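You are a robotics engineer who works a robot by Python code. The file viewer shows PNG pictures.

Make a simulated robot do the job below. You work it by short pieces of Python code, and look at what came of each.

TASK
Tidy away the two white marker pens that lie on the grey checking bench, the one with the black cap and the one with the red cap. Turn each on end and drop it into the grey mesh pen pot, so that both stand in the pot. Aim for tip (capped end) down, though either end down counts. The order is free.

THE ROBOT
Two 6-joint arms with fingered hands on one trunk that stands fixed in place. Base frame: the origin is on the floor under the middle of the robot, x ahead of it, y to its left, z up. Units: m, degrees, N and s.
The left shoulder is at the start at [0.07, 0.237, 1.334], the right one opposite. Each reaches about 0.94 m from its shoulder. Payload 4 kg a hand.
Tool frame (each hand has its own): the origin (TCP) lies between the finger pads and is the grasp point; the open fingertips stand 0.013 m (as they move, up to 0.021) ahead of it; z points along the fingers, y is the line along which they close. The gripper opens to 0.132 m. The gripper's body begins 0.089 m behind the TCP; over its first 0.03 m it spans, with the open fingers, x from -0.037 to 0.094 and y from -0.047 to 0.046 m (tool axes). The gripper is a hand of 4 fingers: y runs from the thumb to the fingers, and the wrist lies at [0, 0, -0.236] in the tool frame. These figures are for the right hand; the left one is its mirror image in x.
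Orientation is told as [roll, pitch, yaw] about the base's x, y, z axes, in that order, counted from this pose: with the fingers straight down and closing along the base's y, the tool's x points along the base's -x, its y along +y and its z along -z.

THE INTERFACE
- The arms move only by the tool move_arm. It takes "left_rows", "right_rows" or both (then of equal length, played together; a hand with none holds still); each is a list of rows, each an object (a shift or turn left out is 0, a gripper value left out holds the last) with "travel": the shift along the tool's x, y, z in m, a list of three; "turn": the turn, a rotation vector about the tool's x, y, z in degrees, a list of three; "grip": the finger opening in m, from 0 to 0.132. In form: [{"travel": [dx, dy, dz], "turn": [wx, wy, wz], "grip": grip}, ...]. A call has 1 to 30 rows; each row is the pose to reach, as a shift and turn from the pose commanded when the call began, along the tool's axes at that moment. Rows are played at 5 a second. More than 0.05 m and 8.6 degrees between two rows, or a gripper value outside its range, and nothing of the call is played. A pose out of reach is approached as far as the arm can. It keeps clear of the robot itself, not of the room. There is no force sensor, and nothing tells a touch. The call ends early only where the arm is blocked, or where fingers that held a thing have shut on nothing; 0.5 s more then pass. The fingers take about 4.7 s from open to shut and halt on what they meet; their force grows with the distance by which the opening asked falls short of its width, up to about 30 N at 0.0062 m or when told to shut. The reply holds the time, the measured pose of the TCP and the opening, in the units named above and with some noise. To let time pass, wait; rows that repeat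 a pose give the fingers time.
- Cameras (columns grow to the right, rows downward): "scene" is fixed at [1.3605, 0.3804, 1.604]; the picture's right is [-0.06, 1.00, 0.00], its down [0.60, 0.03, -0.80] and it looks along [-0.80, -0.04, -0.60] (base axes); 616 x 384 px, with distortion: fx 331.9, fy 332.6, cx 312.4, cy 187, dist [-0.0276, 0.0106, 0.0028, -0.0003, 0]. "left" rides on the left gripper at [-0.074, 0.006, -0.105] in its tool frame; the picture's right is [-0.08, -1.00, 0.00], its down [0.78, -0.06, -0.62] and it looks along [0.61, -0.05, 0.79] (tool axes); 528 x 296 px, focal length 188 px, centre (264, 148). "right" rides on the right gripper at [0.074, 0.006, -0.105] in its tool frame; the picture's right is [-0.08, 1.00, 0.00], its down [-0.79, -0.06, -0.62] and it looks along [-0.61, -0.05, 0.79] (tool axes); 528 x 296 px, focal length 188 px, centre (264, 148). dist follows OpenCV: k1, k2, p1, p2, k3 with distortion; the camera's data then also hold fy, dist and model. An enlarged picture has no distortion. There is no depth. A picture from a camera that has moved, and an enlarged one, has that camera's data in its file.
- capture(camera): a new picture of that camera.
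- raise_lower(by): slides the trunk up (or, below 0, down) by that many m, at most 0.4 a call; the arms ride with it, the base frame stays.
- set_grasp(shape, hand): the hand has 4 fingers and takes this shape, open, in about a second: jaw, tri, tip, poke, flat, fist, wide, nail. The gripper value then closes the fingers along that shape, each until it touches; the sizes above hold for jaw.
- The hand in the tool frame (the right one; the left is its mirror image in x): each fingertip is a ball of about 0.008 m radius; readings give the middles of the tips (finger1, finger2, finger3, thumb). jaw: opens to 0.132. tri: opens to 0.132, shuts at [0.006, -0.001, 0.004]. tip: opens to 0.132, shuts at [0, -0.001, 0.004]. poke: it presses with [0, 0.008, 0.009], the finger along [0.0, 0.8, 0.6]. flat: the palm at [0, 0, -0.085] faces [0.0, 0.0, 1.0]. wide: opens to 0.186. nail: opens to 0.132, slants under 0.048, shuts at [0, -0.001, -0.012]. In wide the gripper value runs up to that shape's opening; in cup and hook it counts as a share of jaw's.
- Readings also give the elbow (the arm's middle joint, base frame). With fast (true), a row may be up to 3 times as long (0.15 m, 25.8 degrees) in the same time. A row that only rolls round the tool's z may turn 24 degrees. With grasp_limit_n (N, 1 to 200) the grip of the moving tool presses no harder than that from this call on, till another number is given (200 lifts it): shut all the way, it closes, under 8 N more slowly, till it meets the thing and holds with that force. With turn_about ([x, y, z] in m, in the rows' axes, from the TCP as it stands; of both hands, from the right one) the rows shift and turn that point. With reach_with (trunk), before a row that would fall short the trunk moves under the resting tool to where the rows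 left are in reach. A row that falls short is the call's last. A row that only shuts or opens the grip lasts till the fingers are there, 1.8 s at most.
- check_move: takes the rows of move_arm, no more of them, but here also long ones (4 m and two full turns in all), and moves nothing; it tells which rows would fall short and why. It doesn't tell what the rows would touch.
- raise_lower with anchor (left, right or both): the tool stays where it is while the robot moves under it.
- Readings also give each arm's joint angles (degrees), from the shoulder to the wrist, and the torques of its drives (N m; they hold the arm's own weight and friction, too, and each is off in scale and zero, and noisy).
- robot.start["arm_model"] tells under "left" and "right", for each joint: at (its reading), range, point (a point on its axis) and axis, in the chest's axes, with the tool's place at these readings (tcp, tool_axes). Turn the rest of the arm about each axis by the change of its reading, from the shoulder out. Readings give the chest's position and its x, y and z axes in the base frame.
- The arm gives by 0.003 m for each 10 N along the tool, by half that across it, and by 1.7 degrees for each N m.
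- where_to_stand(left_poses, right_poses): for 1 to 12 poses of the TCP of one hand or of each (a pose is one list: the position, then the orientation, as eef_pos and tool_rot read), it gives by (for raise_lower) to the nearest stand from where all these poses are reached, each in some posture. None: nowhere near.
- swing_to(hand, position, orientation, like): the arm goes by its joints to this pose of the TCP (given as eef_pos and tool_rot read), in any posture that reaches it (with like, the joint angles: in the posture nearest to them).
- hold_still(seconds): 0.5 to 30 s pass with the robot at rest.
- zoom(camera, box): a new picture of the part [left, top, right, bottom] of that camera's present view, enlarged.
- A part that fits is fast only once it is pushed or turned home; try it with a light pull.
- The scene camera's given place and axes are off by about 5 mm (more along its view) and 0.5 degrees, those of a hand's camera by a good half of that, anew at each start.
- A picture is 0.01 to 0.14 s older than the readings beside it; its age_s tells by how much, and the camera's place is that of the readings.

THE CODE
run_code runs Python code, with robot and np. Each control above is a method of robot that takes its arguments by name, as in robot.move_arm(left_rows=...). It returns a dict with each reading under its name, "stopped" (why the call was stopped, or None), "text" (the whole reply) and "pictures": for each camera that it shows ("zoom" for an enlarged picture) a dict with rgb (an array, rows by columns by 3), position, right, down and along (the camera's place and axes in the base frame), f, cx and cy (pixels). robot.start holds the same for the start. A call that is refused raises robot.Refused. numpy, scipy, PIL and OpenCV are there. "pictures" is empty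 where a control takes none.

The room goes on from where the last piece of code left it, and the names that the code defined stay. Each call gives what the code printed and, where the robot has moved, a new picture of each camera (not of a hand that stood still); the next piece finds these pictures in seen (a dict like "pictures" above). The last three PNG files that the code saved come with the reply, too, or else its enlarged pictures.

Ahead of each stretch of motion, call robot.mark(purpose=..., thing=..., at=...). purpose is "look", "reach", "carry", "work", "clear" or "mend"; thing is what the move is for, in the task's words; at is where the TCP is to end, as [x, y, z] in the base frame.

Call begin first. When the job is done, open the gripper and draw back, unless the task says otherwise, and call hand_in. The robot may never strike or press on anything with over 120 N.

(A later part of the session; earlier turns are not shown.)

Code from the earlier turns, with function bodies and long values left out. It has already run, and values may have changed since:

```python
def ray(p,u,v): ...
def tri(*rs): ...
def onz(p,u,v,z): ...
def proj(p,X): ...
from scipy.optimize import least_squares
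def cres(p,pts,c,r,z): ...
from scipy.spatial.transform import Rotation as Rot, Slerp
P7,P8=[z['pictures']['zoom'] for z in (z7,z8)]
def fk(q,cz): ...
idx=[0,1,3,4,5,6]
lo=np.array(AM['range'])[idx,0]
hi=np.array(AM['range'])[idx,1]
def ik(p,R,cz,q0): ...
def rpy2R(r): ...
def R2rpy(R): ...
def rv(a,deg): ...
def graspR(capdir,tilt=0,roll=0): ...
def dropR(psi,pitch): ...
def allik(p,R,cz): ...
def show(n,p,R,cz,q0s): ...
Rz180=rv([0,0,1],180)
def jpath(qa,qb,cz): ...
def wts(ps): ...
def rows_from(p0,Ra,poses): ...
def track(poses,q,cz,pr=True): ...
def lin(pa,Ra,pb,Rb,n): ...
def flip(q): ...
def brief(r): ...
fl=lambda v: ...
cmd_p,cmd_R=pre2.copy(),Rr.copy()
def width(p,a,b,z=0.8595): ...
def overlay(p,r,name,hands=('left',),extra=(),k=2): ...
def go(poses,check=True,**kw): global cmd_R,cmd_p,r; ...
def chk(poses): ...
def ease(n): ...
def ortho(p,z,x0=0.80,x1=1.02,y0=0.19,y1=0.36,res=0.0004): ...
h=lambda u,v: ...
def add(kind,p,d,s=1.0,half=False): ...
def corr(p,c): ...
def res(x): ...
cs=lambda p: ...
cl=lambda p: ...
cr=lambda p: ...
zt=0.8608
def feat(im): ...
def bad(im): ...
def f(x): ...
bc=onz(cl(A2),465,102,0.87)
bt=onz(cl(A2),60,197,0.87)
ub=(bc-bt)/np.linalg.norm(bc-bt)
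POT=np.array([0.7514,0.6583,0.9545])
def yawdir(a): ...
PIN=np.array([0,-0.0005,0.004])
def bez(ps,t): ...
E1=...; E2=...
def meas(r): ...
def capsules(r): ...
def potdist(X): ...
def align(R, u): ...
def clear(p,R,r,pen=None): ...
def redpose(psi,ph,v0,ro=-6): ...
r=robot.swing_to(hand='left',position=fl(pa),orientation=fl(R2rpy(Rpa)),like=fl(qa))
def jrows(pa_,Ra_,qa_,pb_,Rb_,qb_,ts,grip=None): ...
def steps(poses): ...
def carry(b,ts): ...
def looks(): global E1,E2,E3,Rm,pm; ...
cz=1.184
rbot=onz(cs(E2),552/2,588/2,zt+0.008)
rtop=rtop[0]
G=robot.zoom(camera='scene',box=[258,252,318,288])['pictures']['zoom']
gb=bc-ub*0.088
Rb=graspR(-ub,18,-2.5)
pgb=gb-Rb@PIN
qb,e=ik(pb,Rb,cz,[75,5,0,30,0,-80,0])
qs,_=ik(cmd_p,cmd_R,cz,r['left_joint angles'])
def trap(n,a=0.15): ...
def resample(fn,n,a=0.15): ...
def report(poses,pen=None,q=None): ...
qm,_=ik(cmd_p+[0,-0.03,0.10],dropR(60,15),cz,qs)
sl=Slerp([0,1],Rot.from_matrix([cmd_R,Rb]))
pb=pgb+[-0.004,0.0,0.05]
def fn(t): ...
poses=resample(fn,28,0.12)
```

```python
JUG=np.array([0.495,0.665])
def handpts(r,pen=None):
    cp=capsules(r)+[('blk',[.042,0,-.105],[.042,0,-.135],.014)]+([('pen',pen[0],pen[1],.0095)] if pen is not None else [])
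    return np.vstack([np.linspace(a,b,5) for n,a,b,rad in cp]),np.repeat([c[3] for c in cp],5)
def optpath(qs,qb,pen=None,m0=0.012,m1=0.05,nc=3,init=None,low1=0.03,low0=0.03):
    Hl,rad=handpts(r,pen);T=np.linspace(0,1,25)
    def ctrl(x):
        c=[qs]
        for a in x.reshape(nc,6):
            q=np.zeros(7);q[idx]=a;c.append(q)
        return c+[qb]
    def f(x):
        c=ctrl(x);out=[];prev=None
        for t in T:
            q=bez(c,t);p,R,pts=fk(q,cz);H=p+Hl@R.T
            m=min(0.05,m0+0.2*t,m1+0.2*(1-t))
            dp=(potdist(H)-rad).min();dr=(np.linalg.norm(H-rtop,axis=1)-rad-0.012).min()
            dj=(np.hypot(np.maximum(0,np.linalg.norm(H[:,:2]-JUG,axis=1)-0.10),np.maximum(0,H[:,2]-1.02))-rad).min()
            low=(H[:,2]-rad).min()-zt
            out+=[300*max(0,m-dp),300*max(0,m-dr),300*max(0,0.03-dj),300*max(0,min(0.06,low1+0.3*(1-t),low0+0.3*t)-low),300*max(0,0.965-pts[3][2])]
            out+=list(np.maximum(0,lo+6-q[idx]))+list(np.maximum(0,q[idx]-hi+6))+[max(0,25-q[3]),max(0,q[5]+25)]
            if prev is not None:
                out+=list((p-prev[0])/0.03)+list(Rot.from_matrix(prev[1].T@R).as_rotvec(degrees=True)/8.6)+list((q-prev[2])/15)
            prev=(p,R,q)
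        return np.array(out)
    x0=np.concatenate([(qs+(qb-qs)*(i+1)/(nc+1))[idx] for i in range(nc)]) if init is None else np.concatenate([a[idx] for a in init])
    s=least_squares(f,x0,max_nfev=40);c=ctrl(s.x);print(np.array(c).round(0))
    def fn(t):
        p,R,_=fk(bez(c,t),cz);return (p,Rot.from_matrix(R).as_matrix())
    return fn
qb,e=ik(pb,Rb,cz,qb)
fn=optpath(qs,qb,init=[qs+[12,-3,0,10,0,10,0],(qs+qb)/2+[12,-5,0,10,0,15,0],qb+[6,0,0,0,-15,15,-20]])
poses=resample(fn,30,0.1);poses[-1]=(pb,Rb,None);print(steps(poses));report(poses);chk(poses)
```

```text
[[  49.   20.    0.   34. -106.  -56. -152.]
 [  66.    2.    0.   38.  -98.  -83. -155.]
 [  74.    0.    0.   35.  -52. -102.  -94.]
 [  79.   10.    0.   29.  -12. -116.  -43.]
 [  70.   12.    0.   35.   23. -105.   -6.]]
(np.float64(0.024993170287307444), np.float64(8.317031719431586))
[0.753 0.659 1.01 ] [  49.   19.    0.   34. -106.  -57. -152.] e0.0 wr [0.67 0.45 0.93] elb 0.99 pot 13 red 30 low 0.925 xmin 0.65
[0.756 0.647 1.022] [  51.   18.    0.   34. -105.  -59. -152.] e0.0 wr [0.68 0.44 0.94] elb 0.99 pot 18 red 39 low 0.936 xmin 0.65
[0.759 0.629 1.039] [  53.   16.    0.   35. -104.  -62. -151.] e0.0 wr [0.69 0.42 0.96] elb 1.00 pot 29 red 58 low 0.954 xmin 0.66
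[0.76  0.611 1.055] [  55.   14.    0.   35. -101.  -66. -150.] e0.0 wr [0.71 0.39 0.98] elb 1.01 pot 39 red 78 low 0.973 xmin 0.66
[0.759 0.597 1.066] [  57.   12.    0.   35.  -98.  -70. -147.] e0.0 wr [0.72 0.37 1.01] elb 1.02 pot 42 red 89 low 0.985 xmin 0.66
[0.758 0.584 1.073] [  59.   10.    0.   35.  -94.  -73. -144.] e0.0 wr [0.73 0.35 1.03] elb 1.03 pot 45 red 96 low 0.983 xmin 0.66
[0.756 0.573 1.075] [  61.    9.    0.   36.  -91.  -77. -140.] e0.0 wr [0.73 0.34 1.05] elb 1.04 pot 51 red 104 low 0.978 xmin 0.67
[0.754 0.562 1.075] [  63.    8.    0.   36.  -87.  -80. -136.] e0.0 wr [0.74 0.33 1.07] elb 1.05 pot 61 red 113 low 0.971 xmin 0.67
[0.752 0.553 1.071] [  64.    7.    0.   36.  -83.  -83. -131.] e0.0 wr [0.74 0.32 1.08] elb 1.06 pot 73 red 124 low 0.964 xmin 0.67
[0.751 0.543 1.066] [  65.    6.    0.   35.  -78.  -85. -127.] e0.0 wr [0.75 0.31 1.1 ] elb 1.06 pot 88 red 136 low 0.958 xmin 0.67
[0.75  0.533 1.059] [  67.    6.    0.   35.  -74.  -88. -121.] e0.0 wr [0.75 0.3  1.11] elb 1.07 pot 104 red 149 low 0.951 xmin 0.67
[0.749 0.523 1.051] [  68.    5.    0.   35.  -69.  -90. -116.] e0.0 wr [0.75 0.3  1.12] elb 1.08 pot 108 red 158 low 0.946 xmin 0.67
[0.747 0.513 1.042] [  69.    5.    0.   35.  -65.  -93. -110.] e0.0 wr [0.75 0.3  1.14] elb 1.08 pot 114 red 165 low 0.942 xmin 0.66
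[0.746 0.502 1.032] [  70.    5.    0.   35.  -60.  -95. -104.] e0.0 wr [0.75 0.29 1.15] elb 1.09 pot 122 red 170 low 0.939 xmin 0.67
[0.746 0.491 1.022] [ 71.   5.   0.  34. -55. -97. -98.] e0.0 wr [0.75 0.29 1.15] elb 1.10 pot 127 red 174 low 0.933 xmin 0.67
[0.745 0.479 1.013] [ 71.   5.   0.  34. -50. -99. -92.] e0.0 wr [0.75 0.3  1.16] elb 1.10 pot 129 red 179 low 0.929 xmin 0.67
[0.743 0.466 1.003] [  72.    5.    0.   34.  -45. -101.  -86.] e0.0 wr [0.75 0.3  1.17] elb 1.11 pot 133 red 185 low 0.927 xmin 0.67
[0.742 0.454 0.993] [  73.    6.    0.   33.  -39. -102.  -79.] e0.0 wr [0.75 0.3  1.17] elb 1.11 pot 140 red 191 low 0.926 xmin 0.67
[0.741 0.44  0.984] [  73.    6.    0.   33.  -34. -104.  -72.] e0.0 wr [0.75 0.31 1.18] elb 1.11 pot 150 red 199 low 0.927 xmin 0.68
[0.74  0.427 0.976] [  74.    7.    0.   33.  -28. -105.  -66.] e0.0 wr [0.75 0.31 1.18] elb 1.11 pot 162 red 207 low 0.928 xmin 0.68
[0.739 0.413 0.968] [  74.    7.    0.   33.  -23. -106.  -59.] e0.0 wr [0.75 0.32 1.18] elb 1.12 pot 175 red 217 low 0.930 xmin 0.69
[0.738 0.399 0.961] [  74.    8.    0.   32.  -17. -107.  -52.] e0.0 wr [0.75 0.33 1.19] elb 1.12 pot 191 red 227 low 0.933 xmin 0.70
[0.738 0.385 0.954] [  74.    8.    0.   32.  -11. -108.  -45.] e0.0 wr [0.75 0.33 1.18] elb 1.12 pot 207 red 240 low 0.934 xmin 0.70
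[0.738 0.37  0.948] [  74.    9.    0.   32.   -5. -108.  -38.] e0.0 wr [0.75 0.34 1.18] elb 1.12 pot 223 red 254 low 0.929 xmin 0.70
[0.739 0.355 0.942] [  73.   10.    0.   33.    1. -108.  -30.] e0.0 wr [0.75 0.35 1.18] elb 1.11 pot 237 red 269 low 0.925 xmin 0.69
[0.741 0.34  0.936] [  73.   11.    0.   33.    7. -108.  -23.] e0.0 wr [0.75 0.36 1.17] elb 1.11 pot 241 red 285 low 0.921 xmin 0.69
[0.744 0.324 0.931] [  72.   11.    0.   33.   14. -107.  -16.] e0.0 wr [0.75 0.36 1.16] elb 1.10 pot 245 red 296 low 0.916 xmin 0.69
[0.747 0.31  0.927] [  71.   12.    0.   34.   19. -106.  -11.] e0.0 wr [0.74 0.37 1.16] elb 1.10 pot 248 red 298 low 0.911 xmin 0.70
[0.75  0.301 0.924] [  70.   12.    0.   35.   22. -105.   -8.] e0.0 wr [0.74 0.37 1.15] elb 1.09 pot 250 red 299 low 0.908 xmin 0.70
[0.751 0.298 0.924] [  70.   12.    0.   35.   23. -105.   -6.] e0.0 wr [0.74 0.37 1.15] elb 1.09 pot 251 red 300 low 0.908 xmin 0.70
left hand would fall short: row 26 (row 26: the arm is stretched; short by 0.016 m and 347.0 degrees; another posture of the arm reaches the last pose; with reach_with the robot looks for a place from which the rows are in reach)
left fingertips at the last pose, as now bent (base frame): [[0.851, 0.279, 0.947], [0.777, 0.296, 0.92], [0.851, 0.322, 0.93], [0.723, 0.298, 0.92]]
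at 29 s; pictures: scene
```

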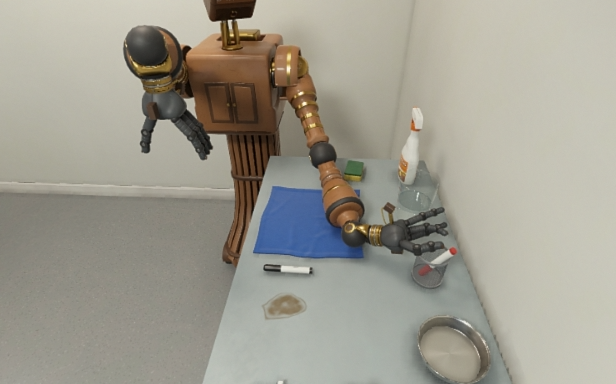

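```python
def rows_from(p0,Ra,poses):
    rows=[];prev=np.zeros(3)
    for it in poses:
        p,R=it[0],it[1];w=Rot.from_matrix(Ra.T@R).as_rotvec(degrees=True);n=np.linalg.norm(w)
        if n>1e-6:
            w2=w/n*(n-360)
            if np.linalg.norm(w2-prev)<np.linalg.norm(w-prev): w=w2
        prev=w
        row={'travel':fl(Ra.T@(np.array(p)-p0)),'turn':fl(w)}
        if len(it)>2 and it[2] is not None: row['grip']=float(it[2])
        rows.append(row)
    return rows
if chk(poses):
    robot.mark(purpose='reach',thing='white marker pen with the black cap',at=fl(pgb))
    go(poses)
    E1=robot.zoom(camera='left',box=[160,40,370,260])['pictures']['zoom']
    E2=robot.zoom(camera='scene',box=[240,230,340,305])['pictures']['zoom']
    E3=robot.zoom(camera='right',box=[335,40,455,115])['pictures']['zoom']
    overlay(cl(E1),r,'o1.png',extra=[bc,bt,gb]);overlay(cs(E2),r,'o2.png',extra=[bc,bt,gb]);overlay(cr(E3),r,'o3.png',extra=[bc,bt,gb])
```

```text
every row is in reach
left fingertips at the last pose, as now bent (base frame): [[0.851, 0.279, 0.947], [0.777, 0.296, 0.92], [0.851, 0.322, 0.93], [0.723, 0.298, 0.92]]
stopped None
time_s 34.8
left_eef_pos [0.7493, 0.299, 0.9234]
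left_tool_rot [2.4, -17.8, -91.8]
left_width 0.0369
left_fingertips [[-0.0229, 0.1024, -0.0122], [0.0, 0.0259, 0.0046], [0.0233, 0.0997, -0.0094], [-0.0008, -0.0278, 0.0033]]
left_joint angles [69.0, 11.9, 0.0, 35.9, 23.1, -105.8, -6.4]
left_joint torques [27.04, 2.31, -0.5, 8.35, 0.36, -0.1, -0.12]
left_elbow [0.41, 0.3131, 1.0877]
chest position [0.0005, 0.0003, 1.1847]
cmd [0.7505 0.2984 0.9236] [  2.6285 -17.9823 -91.7417]
at 35 s; pictures: scene, left, o1.png, o2.png, o3.png
```

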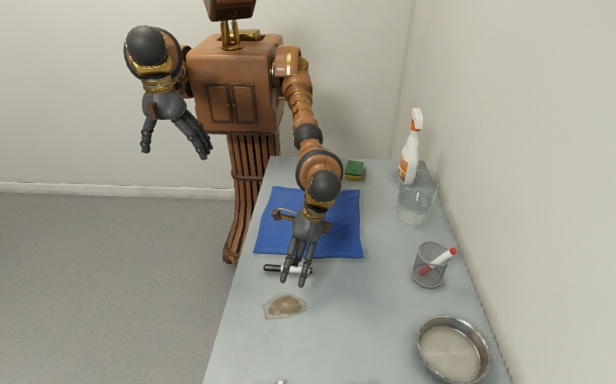

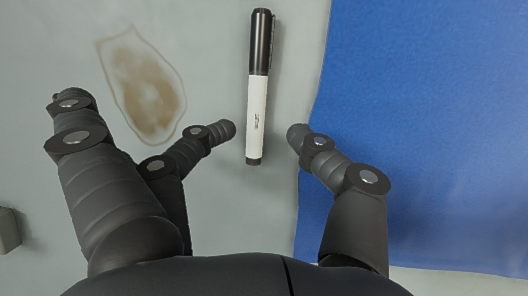

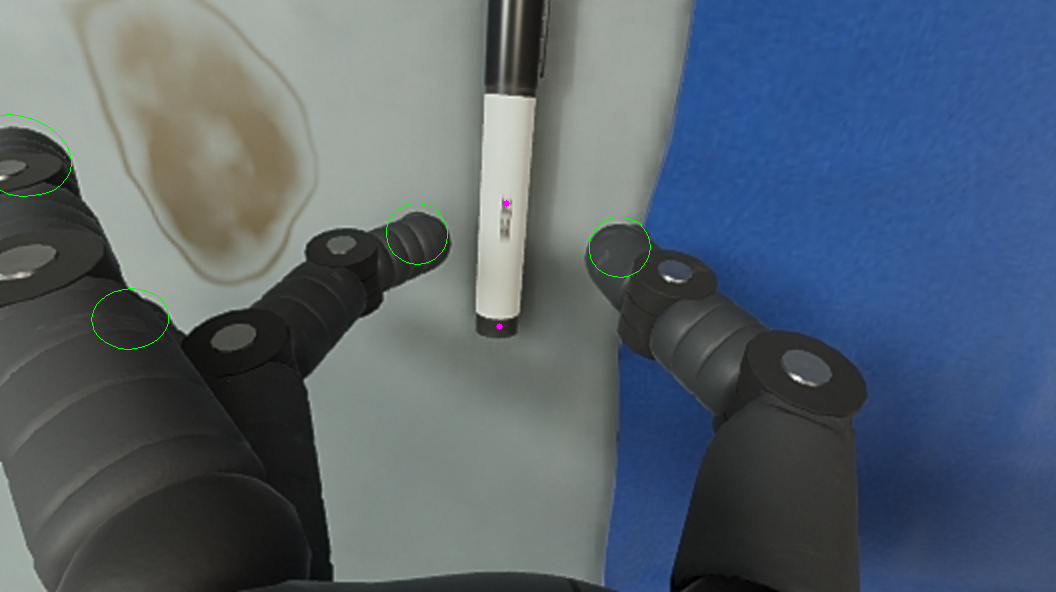

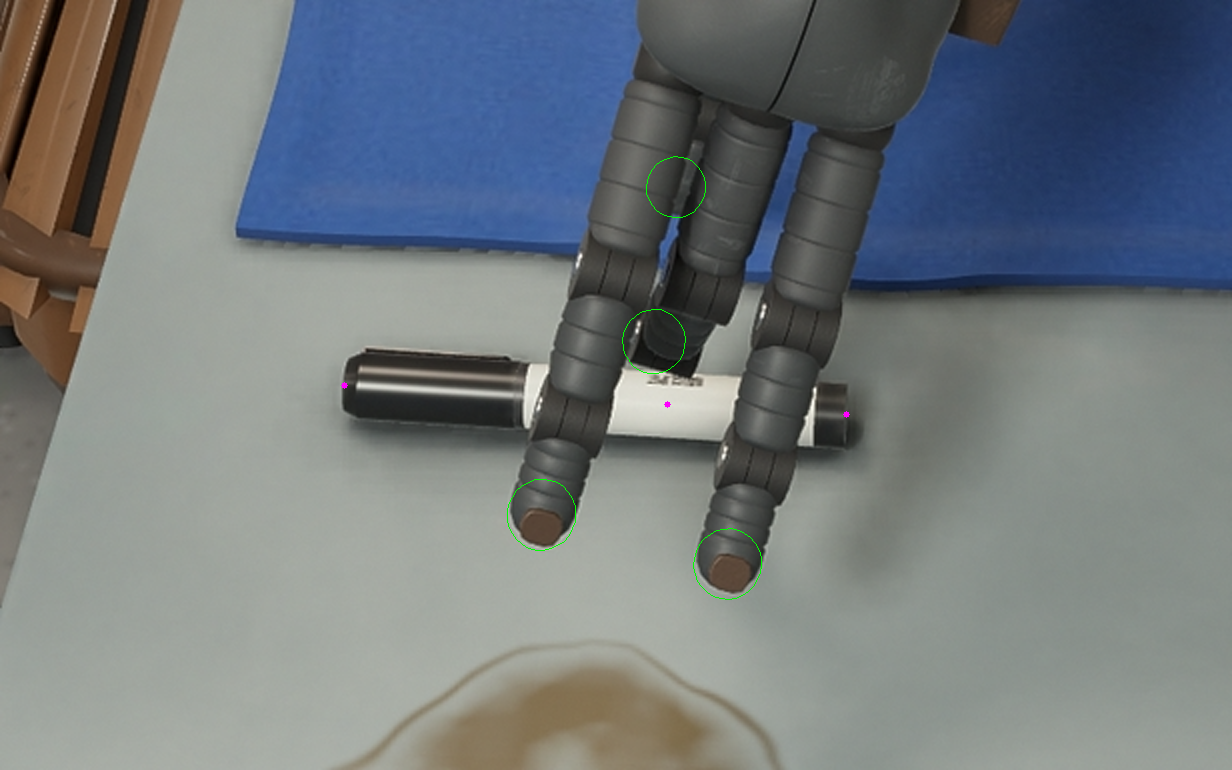

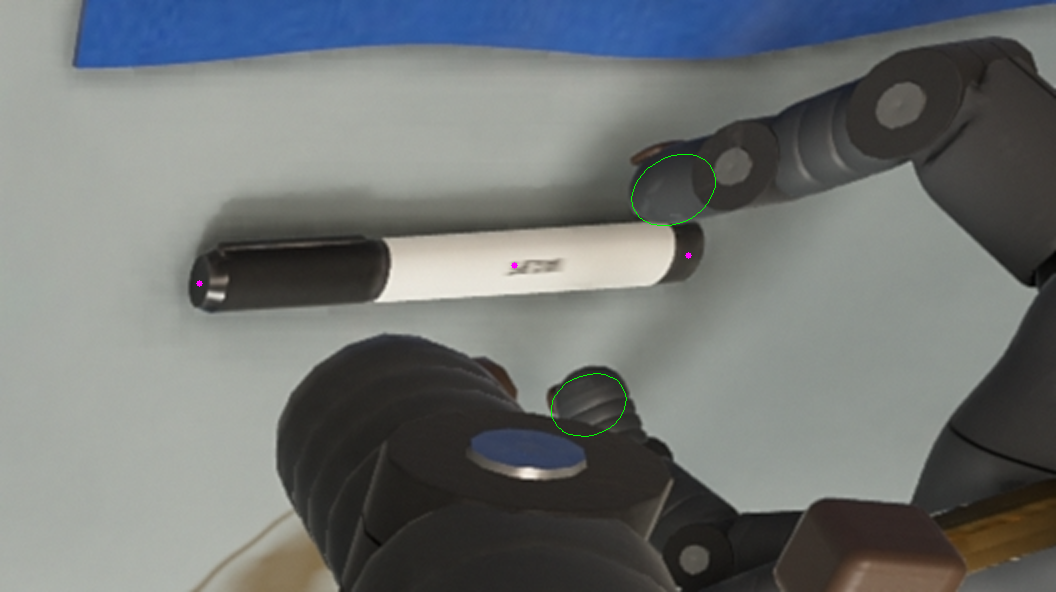

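```python
pgb2=pgb+[0.0012,0,0.0003]
poses=[(bez([cmd_p,pgb2+[0,0,0.025],pgb2],t),Rb,None) for t in ease(7)]
if chk(poses):
    go(poses)
    E1=robot.zoom(camera='left',box=[170,40,360,220])['pictures']['zoom']
    E3=robot.zoom(camera='right',box=[345,45,435,105])['pictures']['zoom']
    overlay(cl(E1),r,'o1.png',extra=[bc,bt,gb]);overlay(cr(E3),r,'o3.png',extra=[bc,bt,gb])
```

```text
every row is in reach
left fingertips at the last pose, as now bent (base frame): [[0.856, 0.279, 0.897], [0.782, 0.296, 0.87], [0.856, 0.321, 0.88], [0.728, 0.298, 0.87]]
stopped None
time_s 36.8
left_eef_pos [0.7547, 0.2989, 0.8761]
left_tool_rot [2.3, -17.7, -92.0]
left_width 0.0372
left_fingertips [[-0.0229, 0.1024, -0.0122], [0.0, 0.0259, 0.0046], [0.0233, 0.0997, -0.0094], [-0.0008, -0.0278, 0.0033]]
left_joint angles [69.8, 11.4, 0.0, 26.4, 22.0, -97.7, -9.7]
left_joint torques [25.66, 1.08, -0.48, 7.2, 0.25, 0.1, -0.08]
left_elbow [0.409, 0.3064, 1.0941]
chest position [0.0008, -0.0004, 1.1857]
cmd [0.7557 0.2984 0.8739] [  2.6285 -17.9823 -91.7417]
at 37 s; pictures: scene, left, o1.png, o3.png
```

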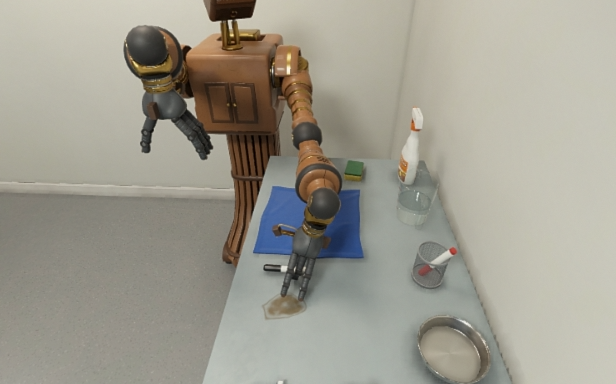

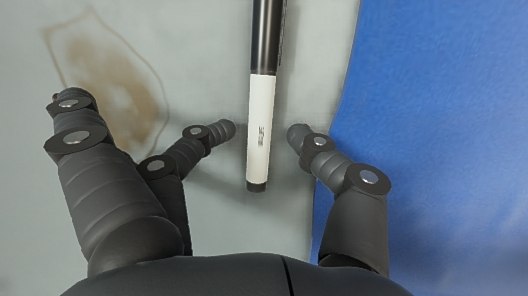

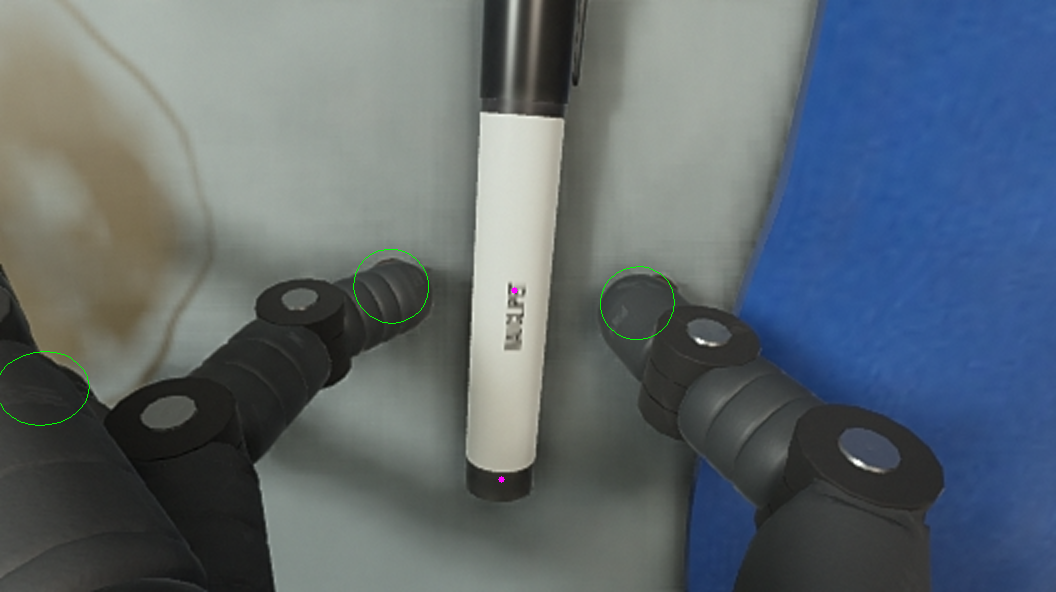

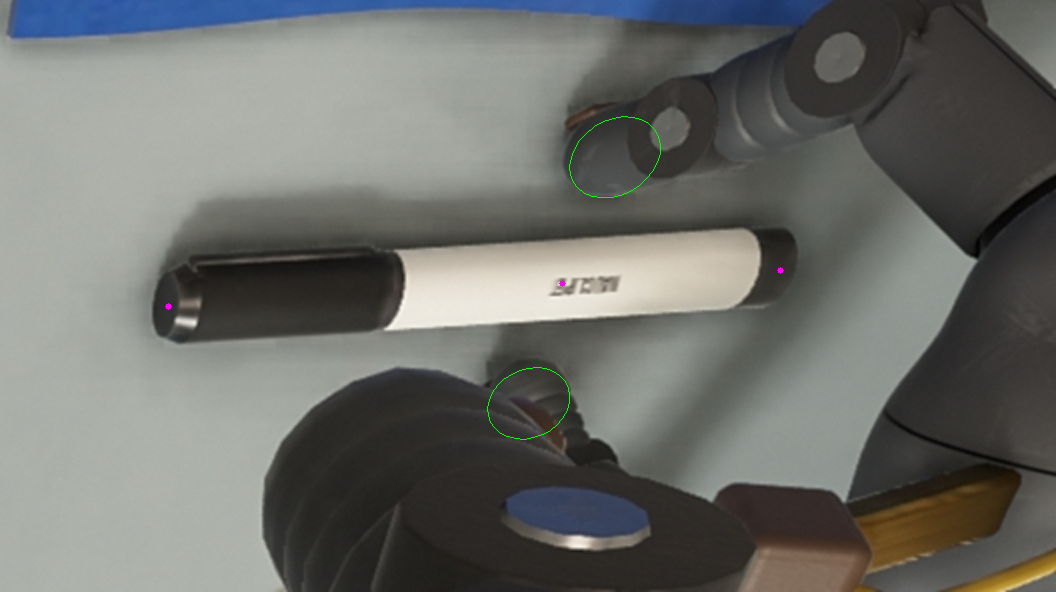

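```python
go([(cmd_p,cmd_R,0.0)]*2,grasp_limit_n=8)
if 0.007<r['left_width']<0.02:
    robot.mark(purpose='carry',thing='white marker pen with the black cap',at=fl(POT+[0,0,0.04]))
    poses=[(bez([cmd_p,cmd_p+[0,0,0.03],cmd_p+[-0.003,0.008,0.055]],t),cmd_R,None) for t in ease(7)]
    if chk(poses): go(poses)
E1=robot.zoom(camera='left',box=[160,0,370,220])['pictures']['zoom']
E2=robot.zoom(camera='scene',box=[240,220,340,295])['pictures']['zoom']
E3=robot.zoom(camera='right',box=[345,50,455,120])['pictures']['zoom']
overlay(cl(E1),r,'o1.png');overlay(cs(E2),r,'o2.png');overlay(cr(E3),r,'o3.png')
```

```text
stopped None
time_s 39.2
left_eef_pos [0.7549, 0.2994, 0.8759]
left_tool_rot [2.5, -18.0, -92.0]
left_width 0.0132
left_fingertips [[-0.0231, 0.0873, -0.0012], [0.0005, 0.0131, 0.0048], [0.0228, 0.084, 0.0017], [0.0003, -0.0159, 0.0036]]
left_joint angles [69.5, 11.5, 0.0, 26.7, 22.2, -97.6, -9.6]
left_joint torques [24.76, 0.88, -0.14, 7.36, 0.0, 0.08, -0.1]
left_elbow [0.4074, 0.3048, 1.0952]
chest position [0.0002, -0.0005, 1.1857]
cmd [0.7557 0.2984 0.8739] [  2.6285 -17.9823 -91.7417]
every row is in reach
left fingertips at the last pose, as now bent (base frame): [[0.839, 0.283, 0.941], [0.766, 0.305, 0.925], [0.837, 0.327, 0.925], [0.737, 0.306, 0.925]]
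stopped None
time_s 41.8
left_eef_pos [0.7529, 0.3075, 0.9289]
left_tool_rot [2.3, -17.9, -91.9]
left_width 0.0132
left_fingertips [[-0.023, 0.0881, -0.0021], [0.0005, 0.0131, 0.0048], [0.0231, 0.0878, -0.001], [-0.0004, -0.0164, 0.0031]]
left_joint angles [71.7, 12.3, 0.0, 31.3, 22.5, -104.2, -7.9]
left_joint torques [27.75, 1.3, -0.54, 8.0, 0.26, 0.03, -0.13]
left_elbow [0.4121, 0.3122, 1.1026]
chest position [0.0008, 0.0012, 1.1843]
cmd [0.7527 0.3064 0.9289] [  2.6285 -17.9823 -91.7417]
at 42 s; pictures: scene, left, o1.png, o2.png, o3.png
```

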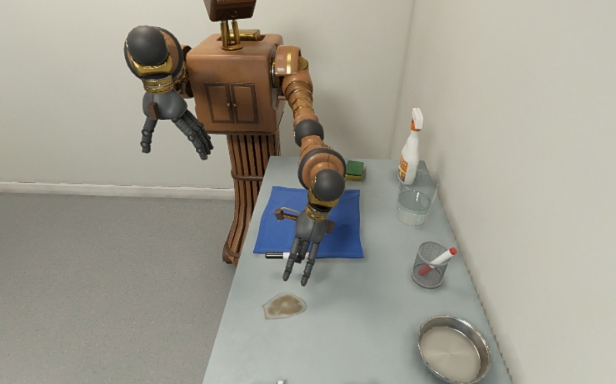

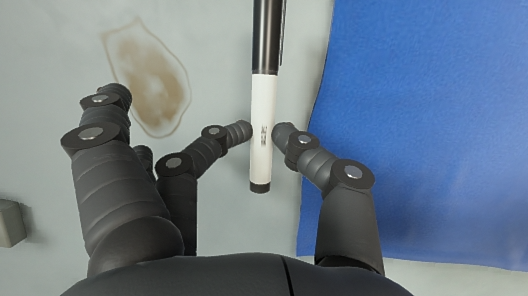

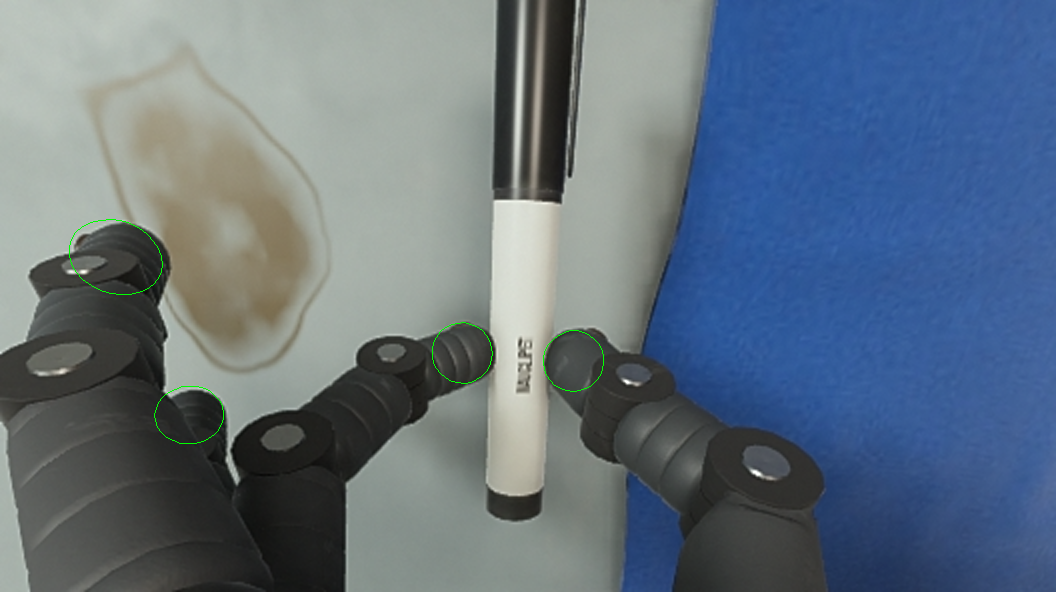

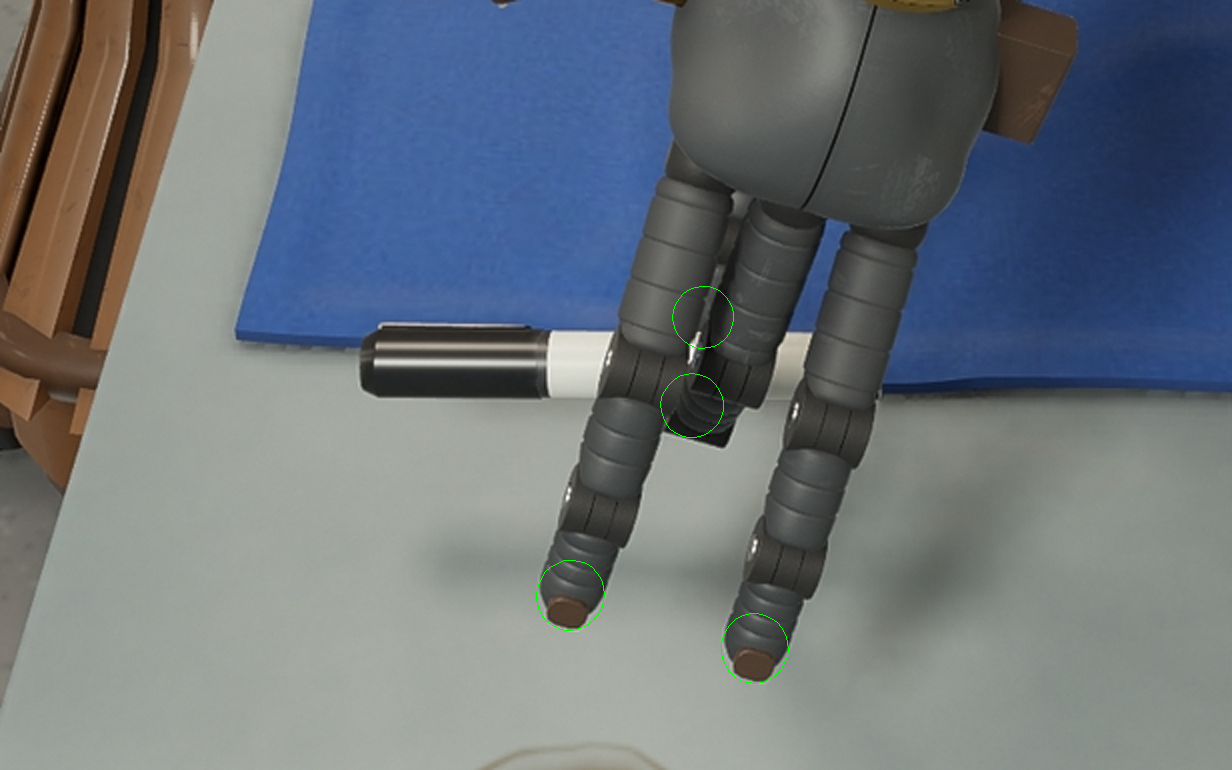

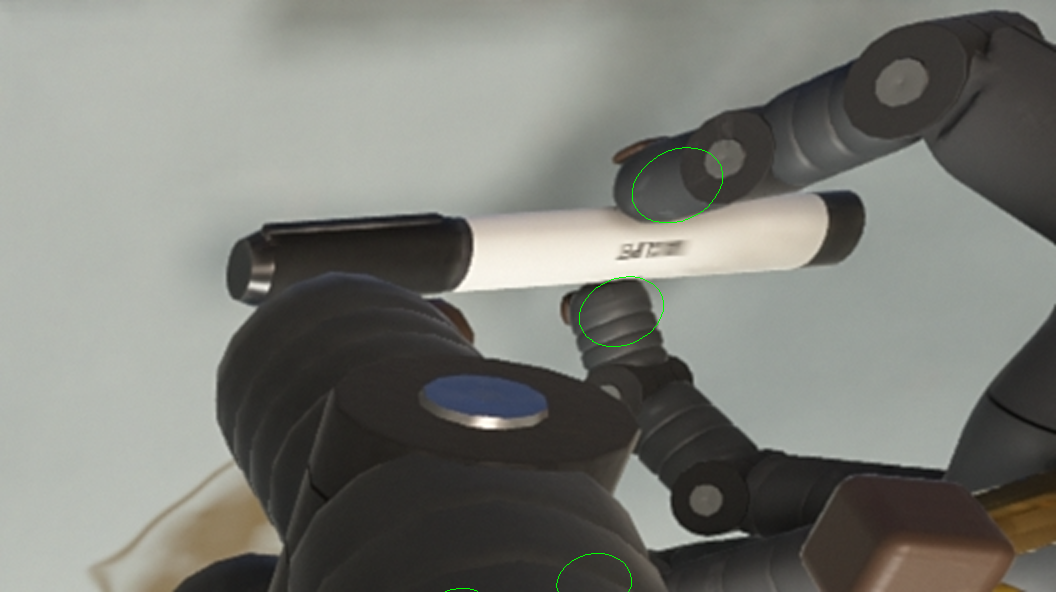

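```python
pm,Rm=meas(r)
ce=tri(ray(cs(E2),362/2,363/2),ray(cr(E3),240/2,268/2));sm=tri(ray(cl(E1),527/2,201/2),ray(cs(E2),548/2,365/2));tm=tri(ray(cl(E1),515/2,486/2),ray(cr(E3),812/2,230/2));print(ce,sm,tm)
capT=Rm.T@(ce[0]-pm);ua=capT-np.array([0,-0.0012,0.005]);print(np.linalg.norm(ua));ua/=np.linalg.norm(ua);tailT=capT-ua*0.136;print(capT,ua,Rm.T@(sm[0]-tm[0])/np.linalg.norm(sm[0]-tm[0]))
POT=np.array([0.7522,0.6585,0.955])
def blkpose(psi,off,v):
    R=dropR(psi,-18)@Rz180;u=R@ua;R=Rot.align_vectors([[0,0,-1.]],[u])[0].as_matrix()@R
    return POT+[off[0],off[1],v]-R@capT,R
qg=np.array([50,22,0,50,-50,-60,-25.])
for psi in (45,60):
  for ang in (150,170,190,210,290,310,330):
    off=0.018*np.array([np.cos(np.radians(ang)),np.sin(np.radians(ang))])
    p,R=blkpose(psi,off,-0.045);print(psi,ang,end=' ');report([(p,R,None)],(capT,tailT),qg)
```

```text
(array([0.7509, 0.2168, 0.9176]), [0.0010453562498106363, 0.0010453562498105116]) (array([0.7512, 0.2673, 0.9209]), [0.00025806819370603827, 0.00025806819370616165]) (array([0.7508, 0.3471, 0.9205]), [0.0007770995909099202, 0.0007770995909099779])
0.08938525029077427
[-0.0828 -0.0005  0.0387] [-0.9264  0.0077  0.3765] [-0.9527  0.0255  0.3029]
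45 150 [0.734 0.663 1.001] [ 36.  36.   0.  77.  -9. -60. -51.] e0.0 wr [0.58 0.51 1.09] elb 0.97 pot 11 red 26 low 0.951 xmin 0.63 cap [0.737 0.668 0.91 ] pen-red 1
45 170 [0.732 0.657 1.001] [ 35.  36.   0.  79.  -9. -60. -51.] e0.0 wr [0.58 0.5  1.09] elb 0.96 pot 11 red 32 low 0.951 xmin 0.63 cap [0.734 0.662 0.91 ] pen-red 2
45 190 [0.732 0.651 1.001] [ 35.  35.   0.  80.  -9. -61. -51.] e0.0 wr [0.58 0.5  1.09] elb 0.96 pot 11 red 37 low 0.951 xmin 0.63 cap [0.734 0.655 0.91 ] pen-red 3
45 210 [0.734 0.645 1.001] [ 35.  34.   0.  80. -10. -62. -51.] e0.0 wr [0.58 0.49 1.09] elb 0.96 pot 11 red 39 low 0.951 xmin 0.63 cap [0.737 0.65  0.91 ] pen-red 2
45 290 [0.756 0.637 1.001] [ 39.  31.   0.  75. -13. -60. -52.] e0.0 wr [0.6  0.48 1.09] elb 0.97 pot 11 red 31 low 0.951 xmin 0.66 cap [0.758 0.642 0.91 ] pen-red 0
45 310 [0.761 0.641 1.001] [ 40.  31.   0.  73. -14. -59. -52.] e0.0 wr [0.61 0.49 1.09] elb 0.97 pot 11 red 26 low 0.951 xmin 0.66 cap [0.764 0.645 0.91 ] pen-red -1
45 330 [0.765 0.645 1.001] [ 41.  31.   0.  71. -14. -58. -53.] e0.0 wr [0.61 0.49 1.09] elb 0.97 pot 11 red 20 low 0.951 xmin 0.66 cap [0.768 0.65  0.91 ] pen-red -2
60 150 [0.735 0.663 1.001] [ 43.  28.   0.  69. -28. -67. -42.] e0.0 wr [0.63 0.47 1.09] elb 0.98 pot 11 red 23 low 0.951 xmin 0.66 cap [0.737 0.668 0.91 ] pen-red 1
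60 170 [0.733 0.657 1.001] [ 43.  27.   0.  70. -29. -68. -42.] e0.0 wr [0.62 0.47 1.09] elb 0.97 pot 11 red 29 low 0.951 xmin 0.66 cap [0.734 0.662 0.91 ] pen-red 2
60 190 [0.733 0.651 1.001] [ 43.  27.   0.  71. -29. -69. -42.] e0.0 wr [0.62 0.46 1.09] elb 0.97 pot 11 red 33 low 0.951 xmin 0.66 cap [0.734 0.655 0.91 ] pen-red 3
60 210 [0.735 0.645 1.001] [ 43.  26.   0.  71. -30. -69. -42.] e0.0 wr [0.63 0.45 1.09] elb 0.97 pot 11 red 37 low 0.951 xmin 0.66 cap [0.737 0.65  0.91 ] pen-red 2
60 290 [0.757 0.637 1.001] [ 47.  23.   0.  65. -33. -67. -41.] e0.0 wr [0.65 0.45 1.09] elb 0.98 pot 11 red 34 low 0.951 xmin 0.69 cap [0.758 0.642 0.91 ] pen-red 0
60 310 [0.763 0.64  1.001] [ 48.  23.   0.  63. -34. -65. -40.] e0.0 wr [0.65 0.45 1.09] elb 0.99 pot 11 red 29 low 0.951 xmin 0.69 cap [0.764 0.645 0.91 ] pen-red -1
60 330 [0.767 0.645 1.001] [ 49.  23.   0.  61. -34. -64. -40.] e0.0 wr [0.66 0.45 1.09] elb 0.99 pot 11 red 24 low 0.951 xmin 0.69 cap [0.768 0.65  0.91 ] pen-red -2
at 42 s; pictures: none, as the robot has not moved
```

```python
ua=np.array([-0.94,0.015,0.34]);ua/=np.linalg.norm(ua);capT=np.array([0,-0.0012,0.0055])+0.089*ua;tailT=capT-0.136*ua
offB=np.array([-0.02,0.0])
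pa,Rpa=blkpose(58,offB,0.028);qa,e=ik(pa,Rpa,cz,qg);print(pa,qa,e)
qs,_=ik(cmd_p,cmd_R,cz,r['left_joint angles'])
fn=optpath(qs,qa,(capT,tailT),m0=0.05,m1=0.02,low0=0.04,init=[qs+(qa-qs)*k+[10,0,0,0,0,0,0] for k in (.25,.5,.75)])
poses=resample(fn,24,0.25);poses[-1]=(pa,Rpa,None);print(steps(poses));report(poses,(capT,tailT));chk(poses)
```

```text
[0.7305 0.6535 1.0739] [ 46.1697  28.8538   0.      75.8759 -25.9265 -71.6844 -48.4732] 2.1698820698278185e-09
[[  71.   12.    0.   32.   23. -104.   -8.]
 [  71.   14.    0.   48.    6. -111.  -18.]
 [  62.   16.    0.   54.  -11. -105.  -31.]
 [  64.   20.    0.   80.  -20. -101.  -51.]
 [  46.   29.    0.   76.  -26.  -72.  -48.]]
(np.float64(0.02295734073265946), np.float64(5.462827212498822))
[0.753 0.308 0.93 ] [  71.   12.    0.   32.   22. -104.   -8.] e0.0 wr [0.74 0.38 1.16] elb 1.10 pot 245 red 295 low 0.915 xmin 0.70 cap [0.752 0.217 0.922] pen-red 277
[0.754 0.313 0.934] [  71.   13.    0.   33.   22. -105.   -8.] e0.0 wr [0.74 0.38 1.16] elb 1.10 pot 244 red 294 low 0.918 xmin 0.70 cap [0.752 0.222 0.924] pen-red 274
[0.754 0.321 0.94 ] [  71.   13.    0.   35.   20. -105.   -9.] e0.0 wr [0.74 0.38 1.17] elb 1.10 pot 240 red 292 low 0.924 xmin 0.70 cap [0.752 0.231 0.926] pen-red 267
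[0.755 0.333 0.947] [  71.   13.    0.   36.   18. -106.  -11.] e0.0 wr [0.74 0.38 1.18] elb 1.10 pot 228 red 290 low 0.931 xmin 0.70 cap [0.752 0.243 0.93 ] pen-red 258
[0.756 0.348 0.955] [  71.   13.    0.   39.   15. -106.  -13.] e0.0 wr [0.73 0.39 1.19] elb 1.10 pot 213 red 285 low 0.938 xmin 0.70 cap [0.751 0.26  0.932] pen-red 247
[0.756 0.368 0.963] [  70.   14.    0.   42.   11. -107.  -15.] e0.0 wr [0.73 0.39 1.2 ] elb 1.10 pot 194 red 268 low 0.946 xmin 0.70 cap [0.75  0.282 0.934] pen-red 234
[0.755 0.389 0.972] [  69.   14.    0.   45.    8. -107.  -18.] e0.0 wr [0.72 0.39 1.21] elb 1.09 pot 175 red 250 low 0.955 xmin 0.70 cap [0.749 0.306 0.936] pen-red 220
[0.755 0.41  0.981] [  68.   15.    0.   48.    4. -107.  -21.] e0.0 wr [0.72 0.39 1.21] elb 1.09 pot 158 red 233 low 0.963 xmin 0.70 cap [0.748 0.33  0.937] pen-red 206
[0.754 0.431 0.99 ] [  67.   16.    0.   51.    0. -106.  -24.] e0.0 wr [0.71 0.4  1.22] elb 1.08 pot 143 red 217 low 0.972 xmin 0.70 cap [0.747 0.355 0.94 ] pen-red 194
[0.753 0.451 1.001] [  66.   16.    0.   54.   -3. -105.  -27.] e0.0 wr [0.7  0.4  1.23] elb 1.08 pot 132 red 203 low 0.983 xmin 0.70 cap [0.746 0.379 0.945] pen-red 183
[0.753 0.47  1.013] [  65.   17.    0.   57.   -6. -104.  -31.] e0.0 wr [0.69 0.4  1.23] elb 1.07 pot 126 red 189 low 0.995 xmin 0.69 cap [0.746 0.404 0.951] pen-red 173
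[0.751 0.489 1.026] [  64.   18.    0.   60.   -9. -103.  -34.] e0.0 wr [0.68 0.4  1.24] elb 1.06 pot 124 red 177 low 1.008 xmin 0.69 cap [0.745 0.428 0.958] pen-red 165
[0.75  0.507 1.039] [  63.   18.    0.   63.  -11. -101.  -36.] e0.0 wr [0.67 0.41 1.24] elb 1.06 pot 117 red 166 low 1.021 xmin 0.69 cap [0.745 0.452 0.967] pen-red 158
[0.748 0.525 1.053] [ 62.  19.   0.  66. -14. -99. -39.] e0.0 wr [0.66 0.41 1.24] elb 1.05 pot 113 red 156 low 1.035 xmin 0.69 cap [0.744 0.476 0.976] pen-red 154
[0.746 0.543 1.066] [ 61.  20.   0.  68. -16. -97. -42.] e0.0 wr [0.66 0.41 1.24] elb 1.05 pot 105 red 146 low 1.048 xmin 0.68 cap [0.743 0.5   0.985] pen-red 149
[0.743 0.56  1.078] [ 59.  21.   0.  71. -18. -94. -44.] e0.0 wr [0.65 0.42 1.24] elb 1.04 pot 89 red 137 low 1.061 xmin 0.68 cap [0.742 0.525 0.994] pen-red 140
[0.741 0.578 1.087] [ 57.  22.   0.  73. -20. -91. -46.] e0.0 wr [0.64 0.42 1.23] elb 1.03 pot 70 red 130 low 1.071 xmin 0.67 cap [0.741 0.551 1.001] pen-red 121
[0.738 0.596 1.094] [ 55.  24.   0.  75. -22. -87. -47.] e0.0 wr [0.63 0.43 1.22] elb 1.02 pot 54 red 122 low 1.070 xmin 0.67 cap [0.739 0.577 1.005] pen-red 100
[0.735 0.614 1.095] [ 53.  25.   0.  76. -23. -83. -48.] e0.0 wr [0.62 0.44 1.21] elb 1.01 pot 41 red 114 low 1.060 xmin 0.66 cap [0.737 0.602 1.004] pen-red 79
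[0.733 0.628 1.091] [ 51.  27.   0.  76. -24. -79. -49.] e0.0 wr [0.62 0.45 1.19] elb 1.00 pot 34 red 105 low 1.048 xmin 0.66 cap [0.736 0.623 1.   ] pen-red 60
[0.732 0.639 1.085] [ 49.  28.   0.  76. -25. -76. -49.] e0.0 wr [0.62 0.45 1.18] elb 1.00 pot 30 red 96 low 1.036 xmin 0.66 cap [0.734 0.639 0.994] pen-red 46
[0.731 0.647 1.079] [ 47.  28.   0.  76. -26. -73. -49.] e0.0 wr [0.62 0.46 1.16] elb 0.99 pot 27 red 87 low 1.026 xmin 0.66 cap [0.733 0.65  0.989] pen-red 36
[0.731 0.652 1.075] [ 46.  29.   0.  76. -26. -72. -49.] e0.0 wr [0.61 0.46 1.16] elb 0.99 pot 24 red 81 low 1.020 xmin 0.66 cap [0.732 0.656 0.984] pen-red 31
[0.73  0.653 1.074] [ 46.  29.   0.  76. -26. -72. -48.] e0.0 wr [0.61 0.46 1.15] elb 0.99 pot 23 red 80 low 1.017 xmin 0.66 cap [0.732 0.658 0.983] pen-red 29
every row is in reach
left fingertips at the last pose, as now bent (base frame): [[0.8, 0.599, 1.052], [0.744, 0.651, 1.072], [0.809, 0.612, 1.095], [0.717, 0.665, 1.073]]
at 42 s; pictures: scene
```

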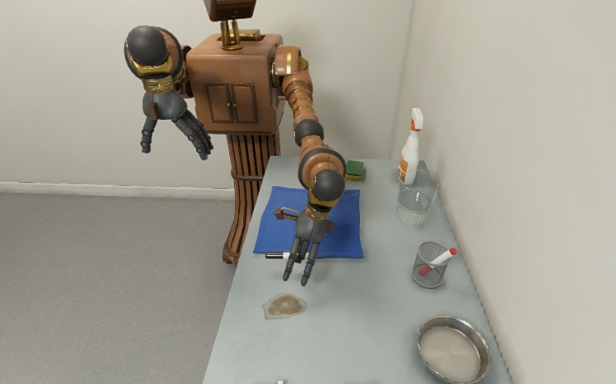

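```python
go(poses)
def looks2():
    global E1,E2,pm,Rm
    E1=robot.zoom(camera='left',box=[110,0,420,200])['pictures']['zoom']
    E2=robot.zoom(camera='scene',box=[370,180,490,295])['pictures']['zoom']
    rim=[POT+0.0411*np.array([np.cos(a),np.sin(a),0]) for a in np.linspace(0,6.28,24)]
    pm,Rm=meas(r);ex=rim+[pm+Rm@capT,pm+Rm@tailT]
    overlay(cl(E1),r,'o1.png',extra=ex);overlay(cs(E2),r,'o2.png',extra=ex)
looks2()
```

```text
stopped None
time_s 47.6
left_eef_pos [0.7305, 0.6546, 1.0745]
left_tool_rot [-2.9, 70.2, -124.6]
left_width 0.0132
left_fingertips [[-0.023, 0.0881, -0.0021], [0.0005, 0.0131, 0.0048], [0.0228, 0.0878, -0.0024], [-0.0004, -0.0164, 0.0031]]
left_joint angles [46.0, 29.0, 0.0, 76.2, -25.9, -71.9, -48.5]
left_joint torques [21.28, 8.76, -0.62, 7.66, -0.57, 0.56, -0.1]
left_elbow [0.3193, 0.412, 0.9932]
chest position [0.0011, 0.0013, 1.1841]
cmd [0.7305 0.6535 1.0739] [  -2.5261   70.097  -124.3896]
at 48 s; pictures: scene, left, o1.png, o2.png
```

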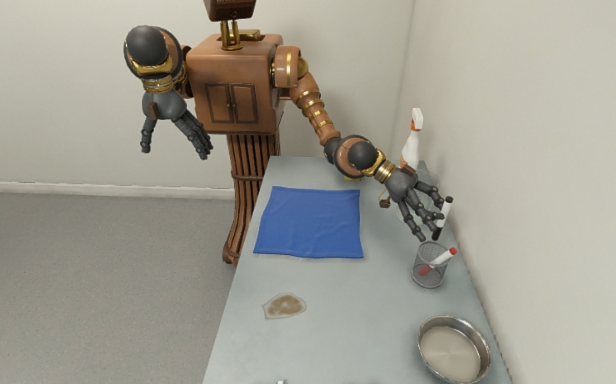

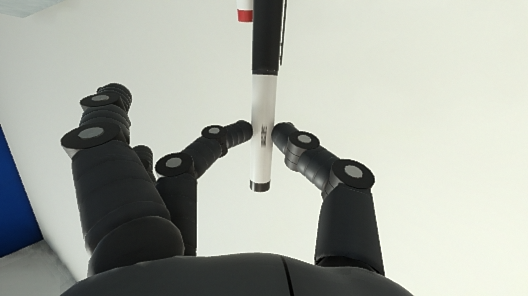

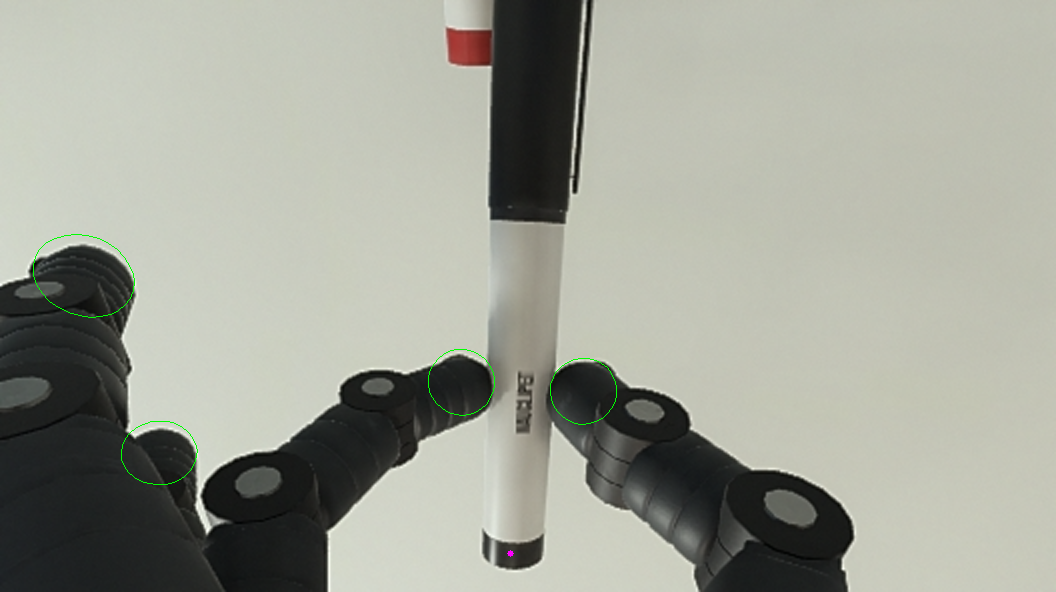

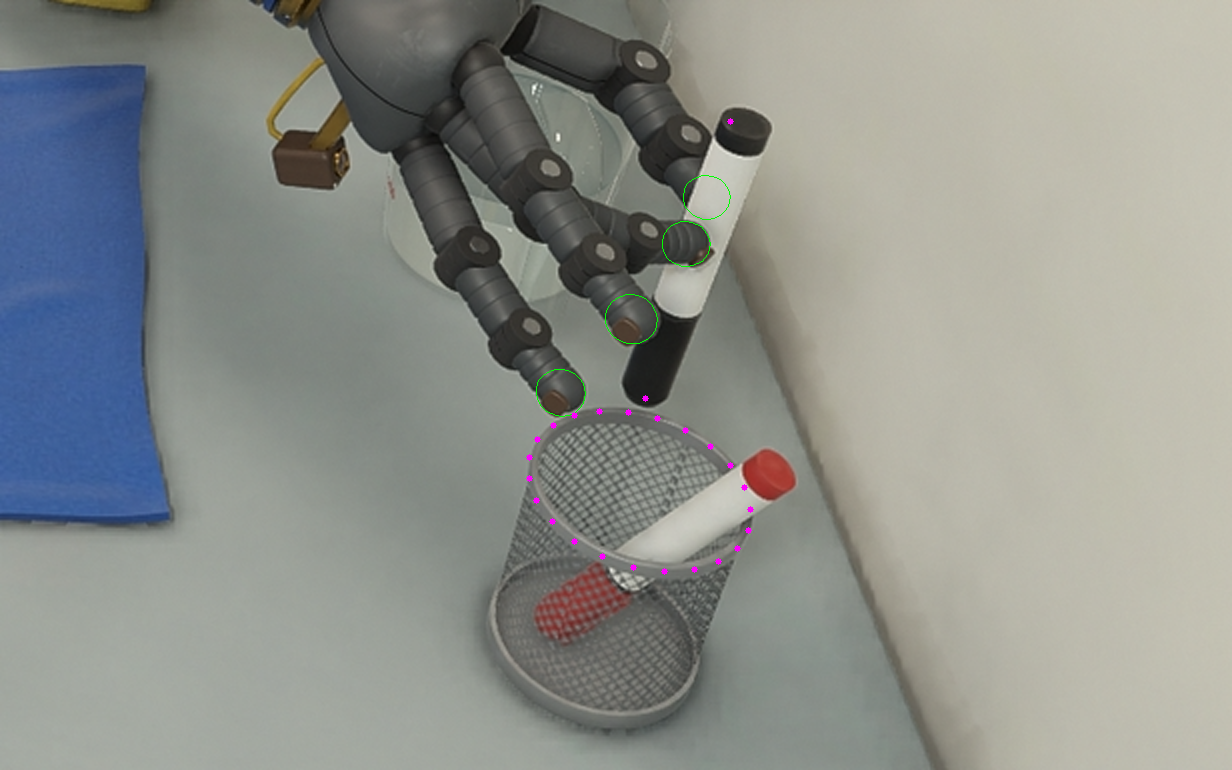

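```python
pd_,Rd=blkpose(58,offB,-0.048)
poses=[(cmd_p+(pd_-cmd_p)*t,Rd,None) for t in ease(8)];report(poses[-2:],(capT,tailT))
if chk(poses):
    go(poses);looks2()
```

```text
[0.73  0.653 1.001] [ 40.  28.   0.  73. -28. -66. -42.] e0.0 wr [0.61 0.46 1.08] elb 0.96 pot 9 red 33 low 0.945 xmin 0.66 cap [0.732 0.658 0.91 ] pen-red 5
[0.73  0.653 0.998] [ 40.  28.   0.  73. -29. -66. -41.] e0.0 wr [0.61 0.46 1.08] elb 0.96 pot 9 red 31 low 0.941 xmin 0.66 cap [0.732 0.658 0.907] pen-red 4
every row is in reach
left fingertips at the last pose, as now bent (base frame): [[0.8, 0.599, 0.976], [0.744, 0.651, 0.996], [0.808, 0.612, 1.019], [0.717, 0.665, 0.997]]
stopped None
time_s 49.7
left_eef_pos [0.7302, 0.6521, 0.9974]
left_tool_rot [-3.0, 70.1, -124.7]
left_width 0.0132
left_fingertips [[-0.023, 0.0881, -0.0021], [0.0005, 0.0131, 0.0048], [0.0228, 0.0878, -0.0024], [-0.0004, -0.0164, 0.0031]]
left_joint angles [39.7, 28.0, 0.0, 73.6, -28.5, -66.1, -41.5]
left_joint torques [20.81, 9.67, -0.6, 8.34, -0.59, 0.43, -0.1]
left_elbow [0.2966, 0.4064, 0.9607]
chest position [0.0014, 0.0001, 1.1846]
cmd [0.7305 0.6535 0.9979] [  -2.5261   70.097  -124.3896]
at 50 s; pictures: scene, left, o1.png, o2.png
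```

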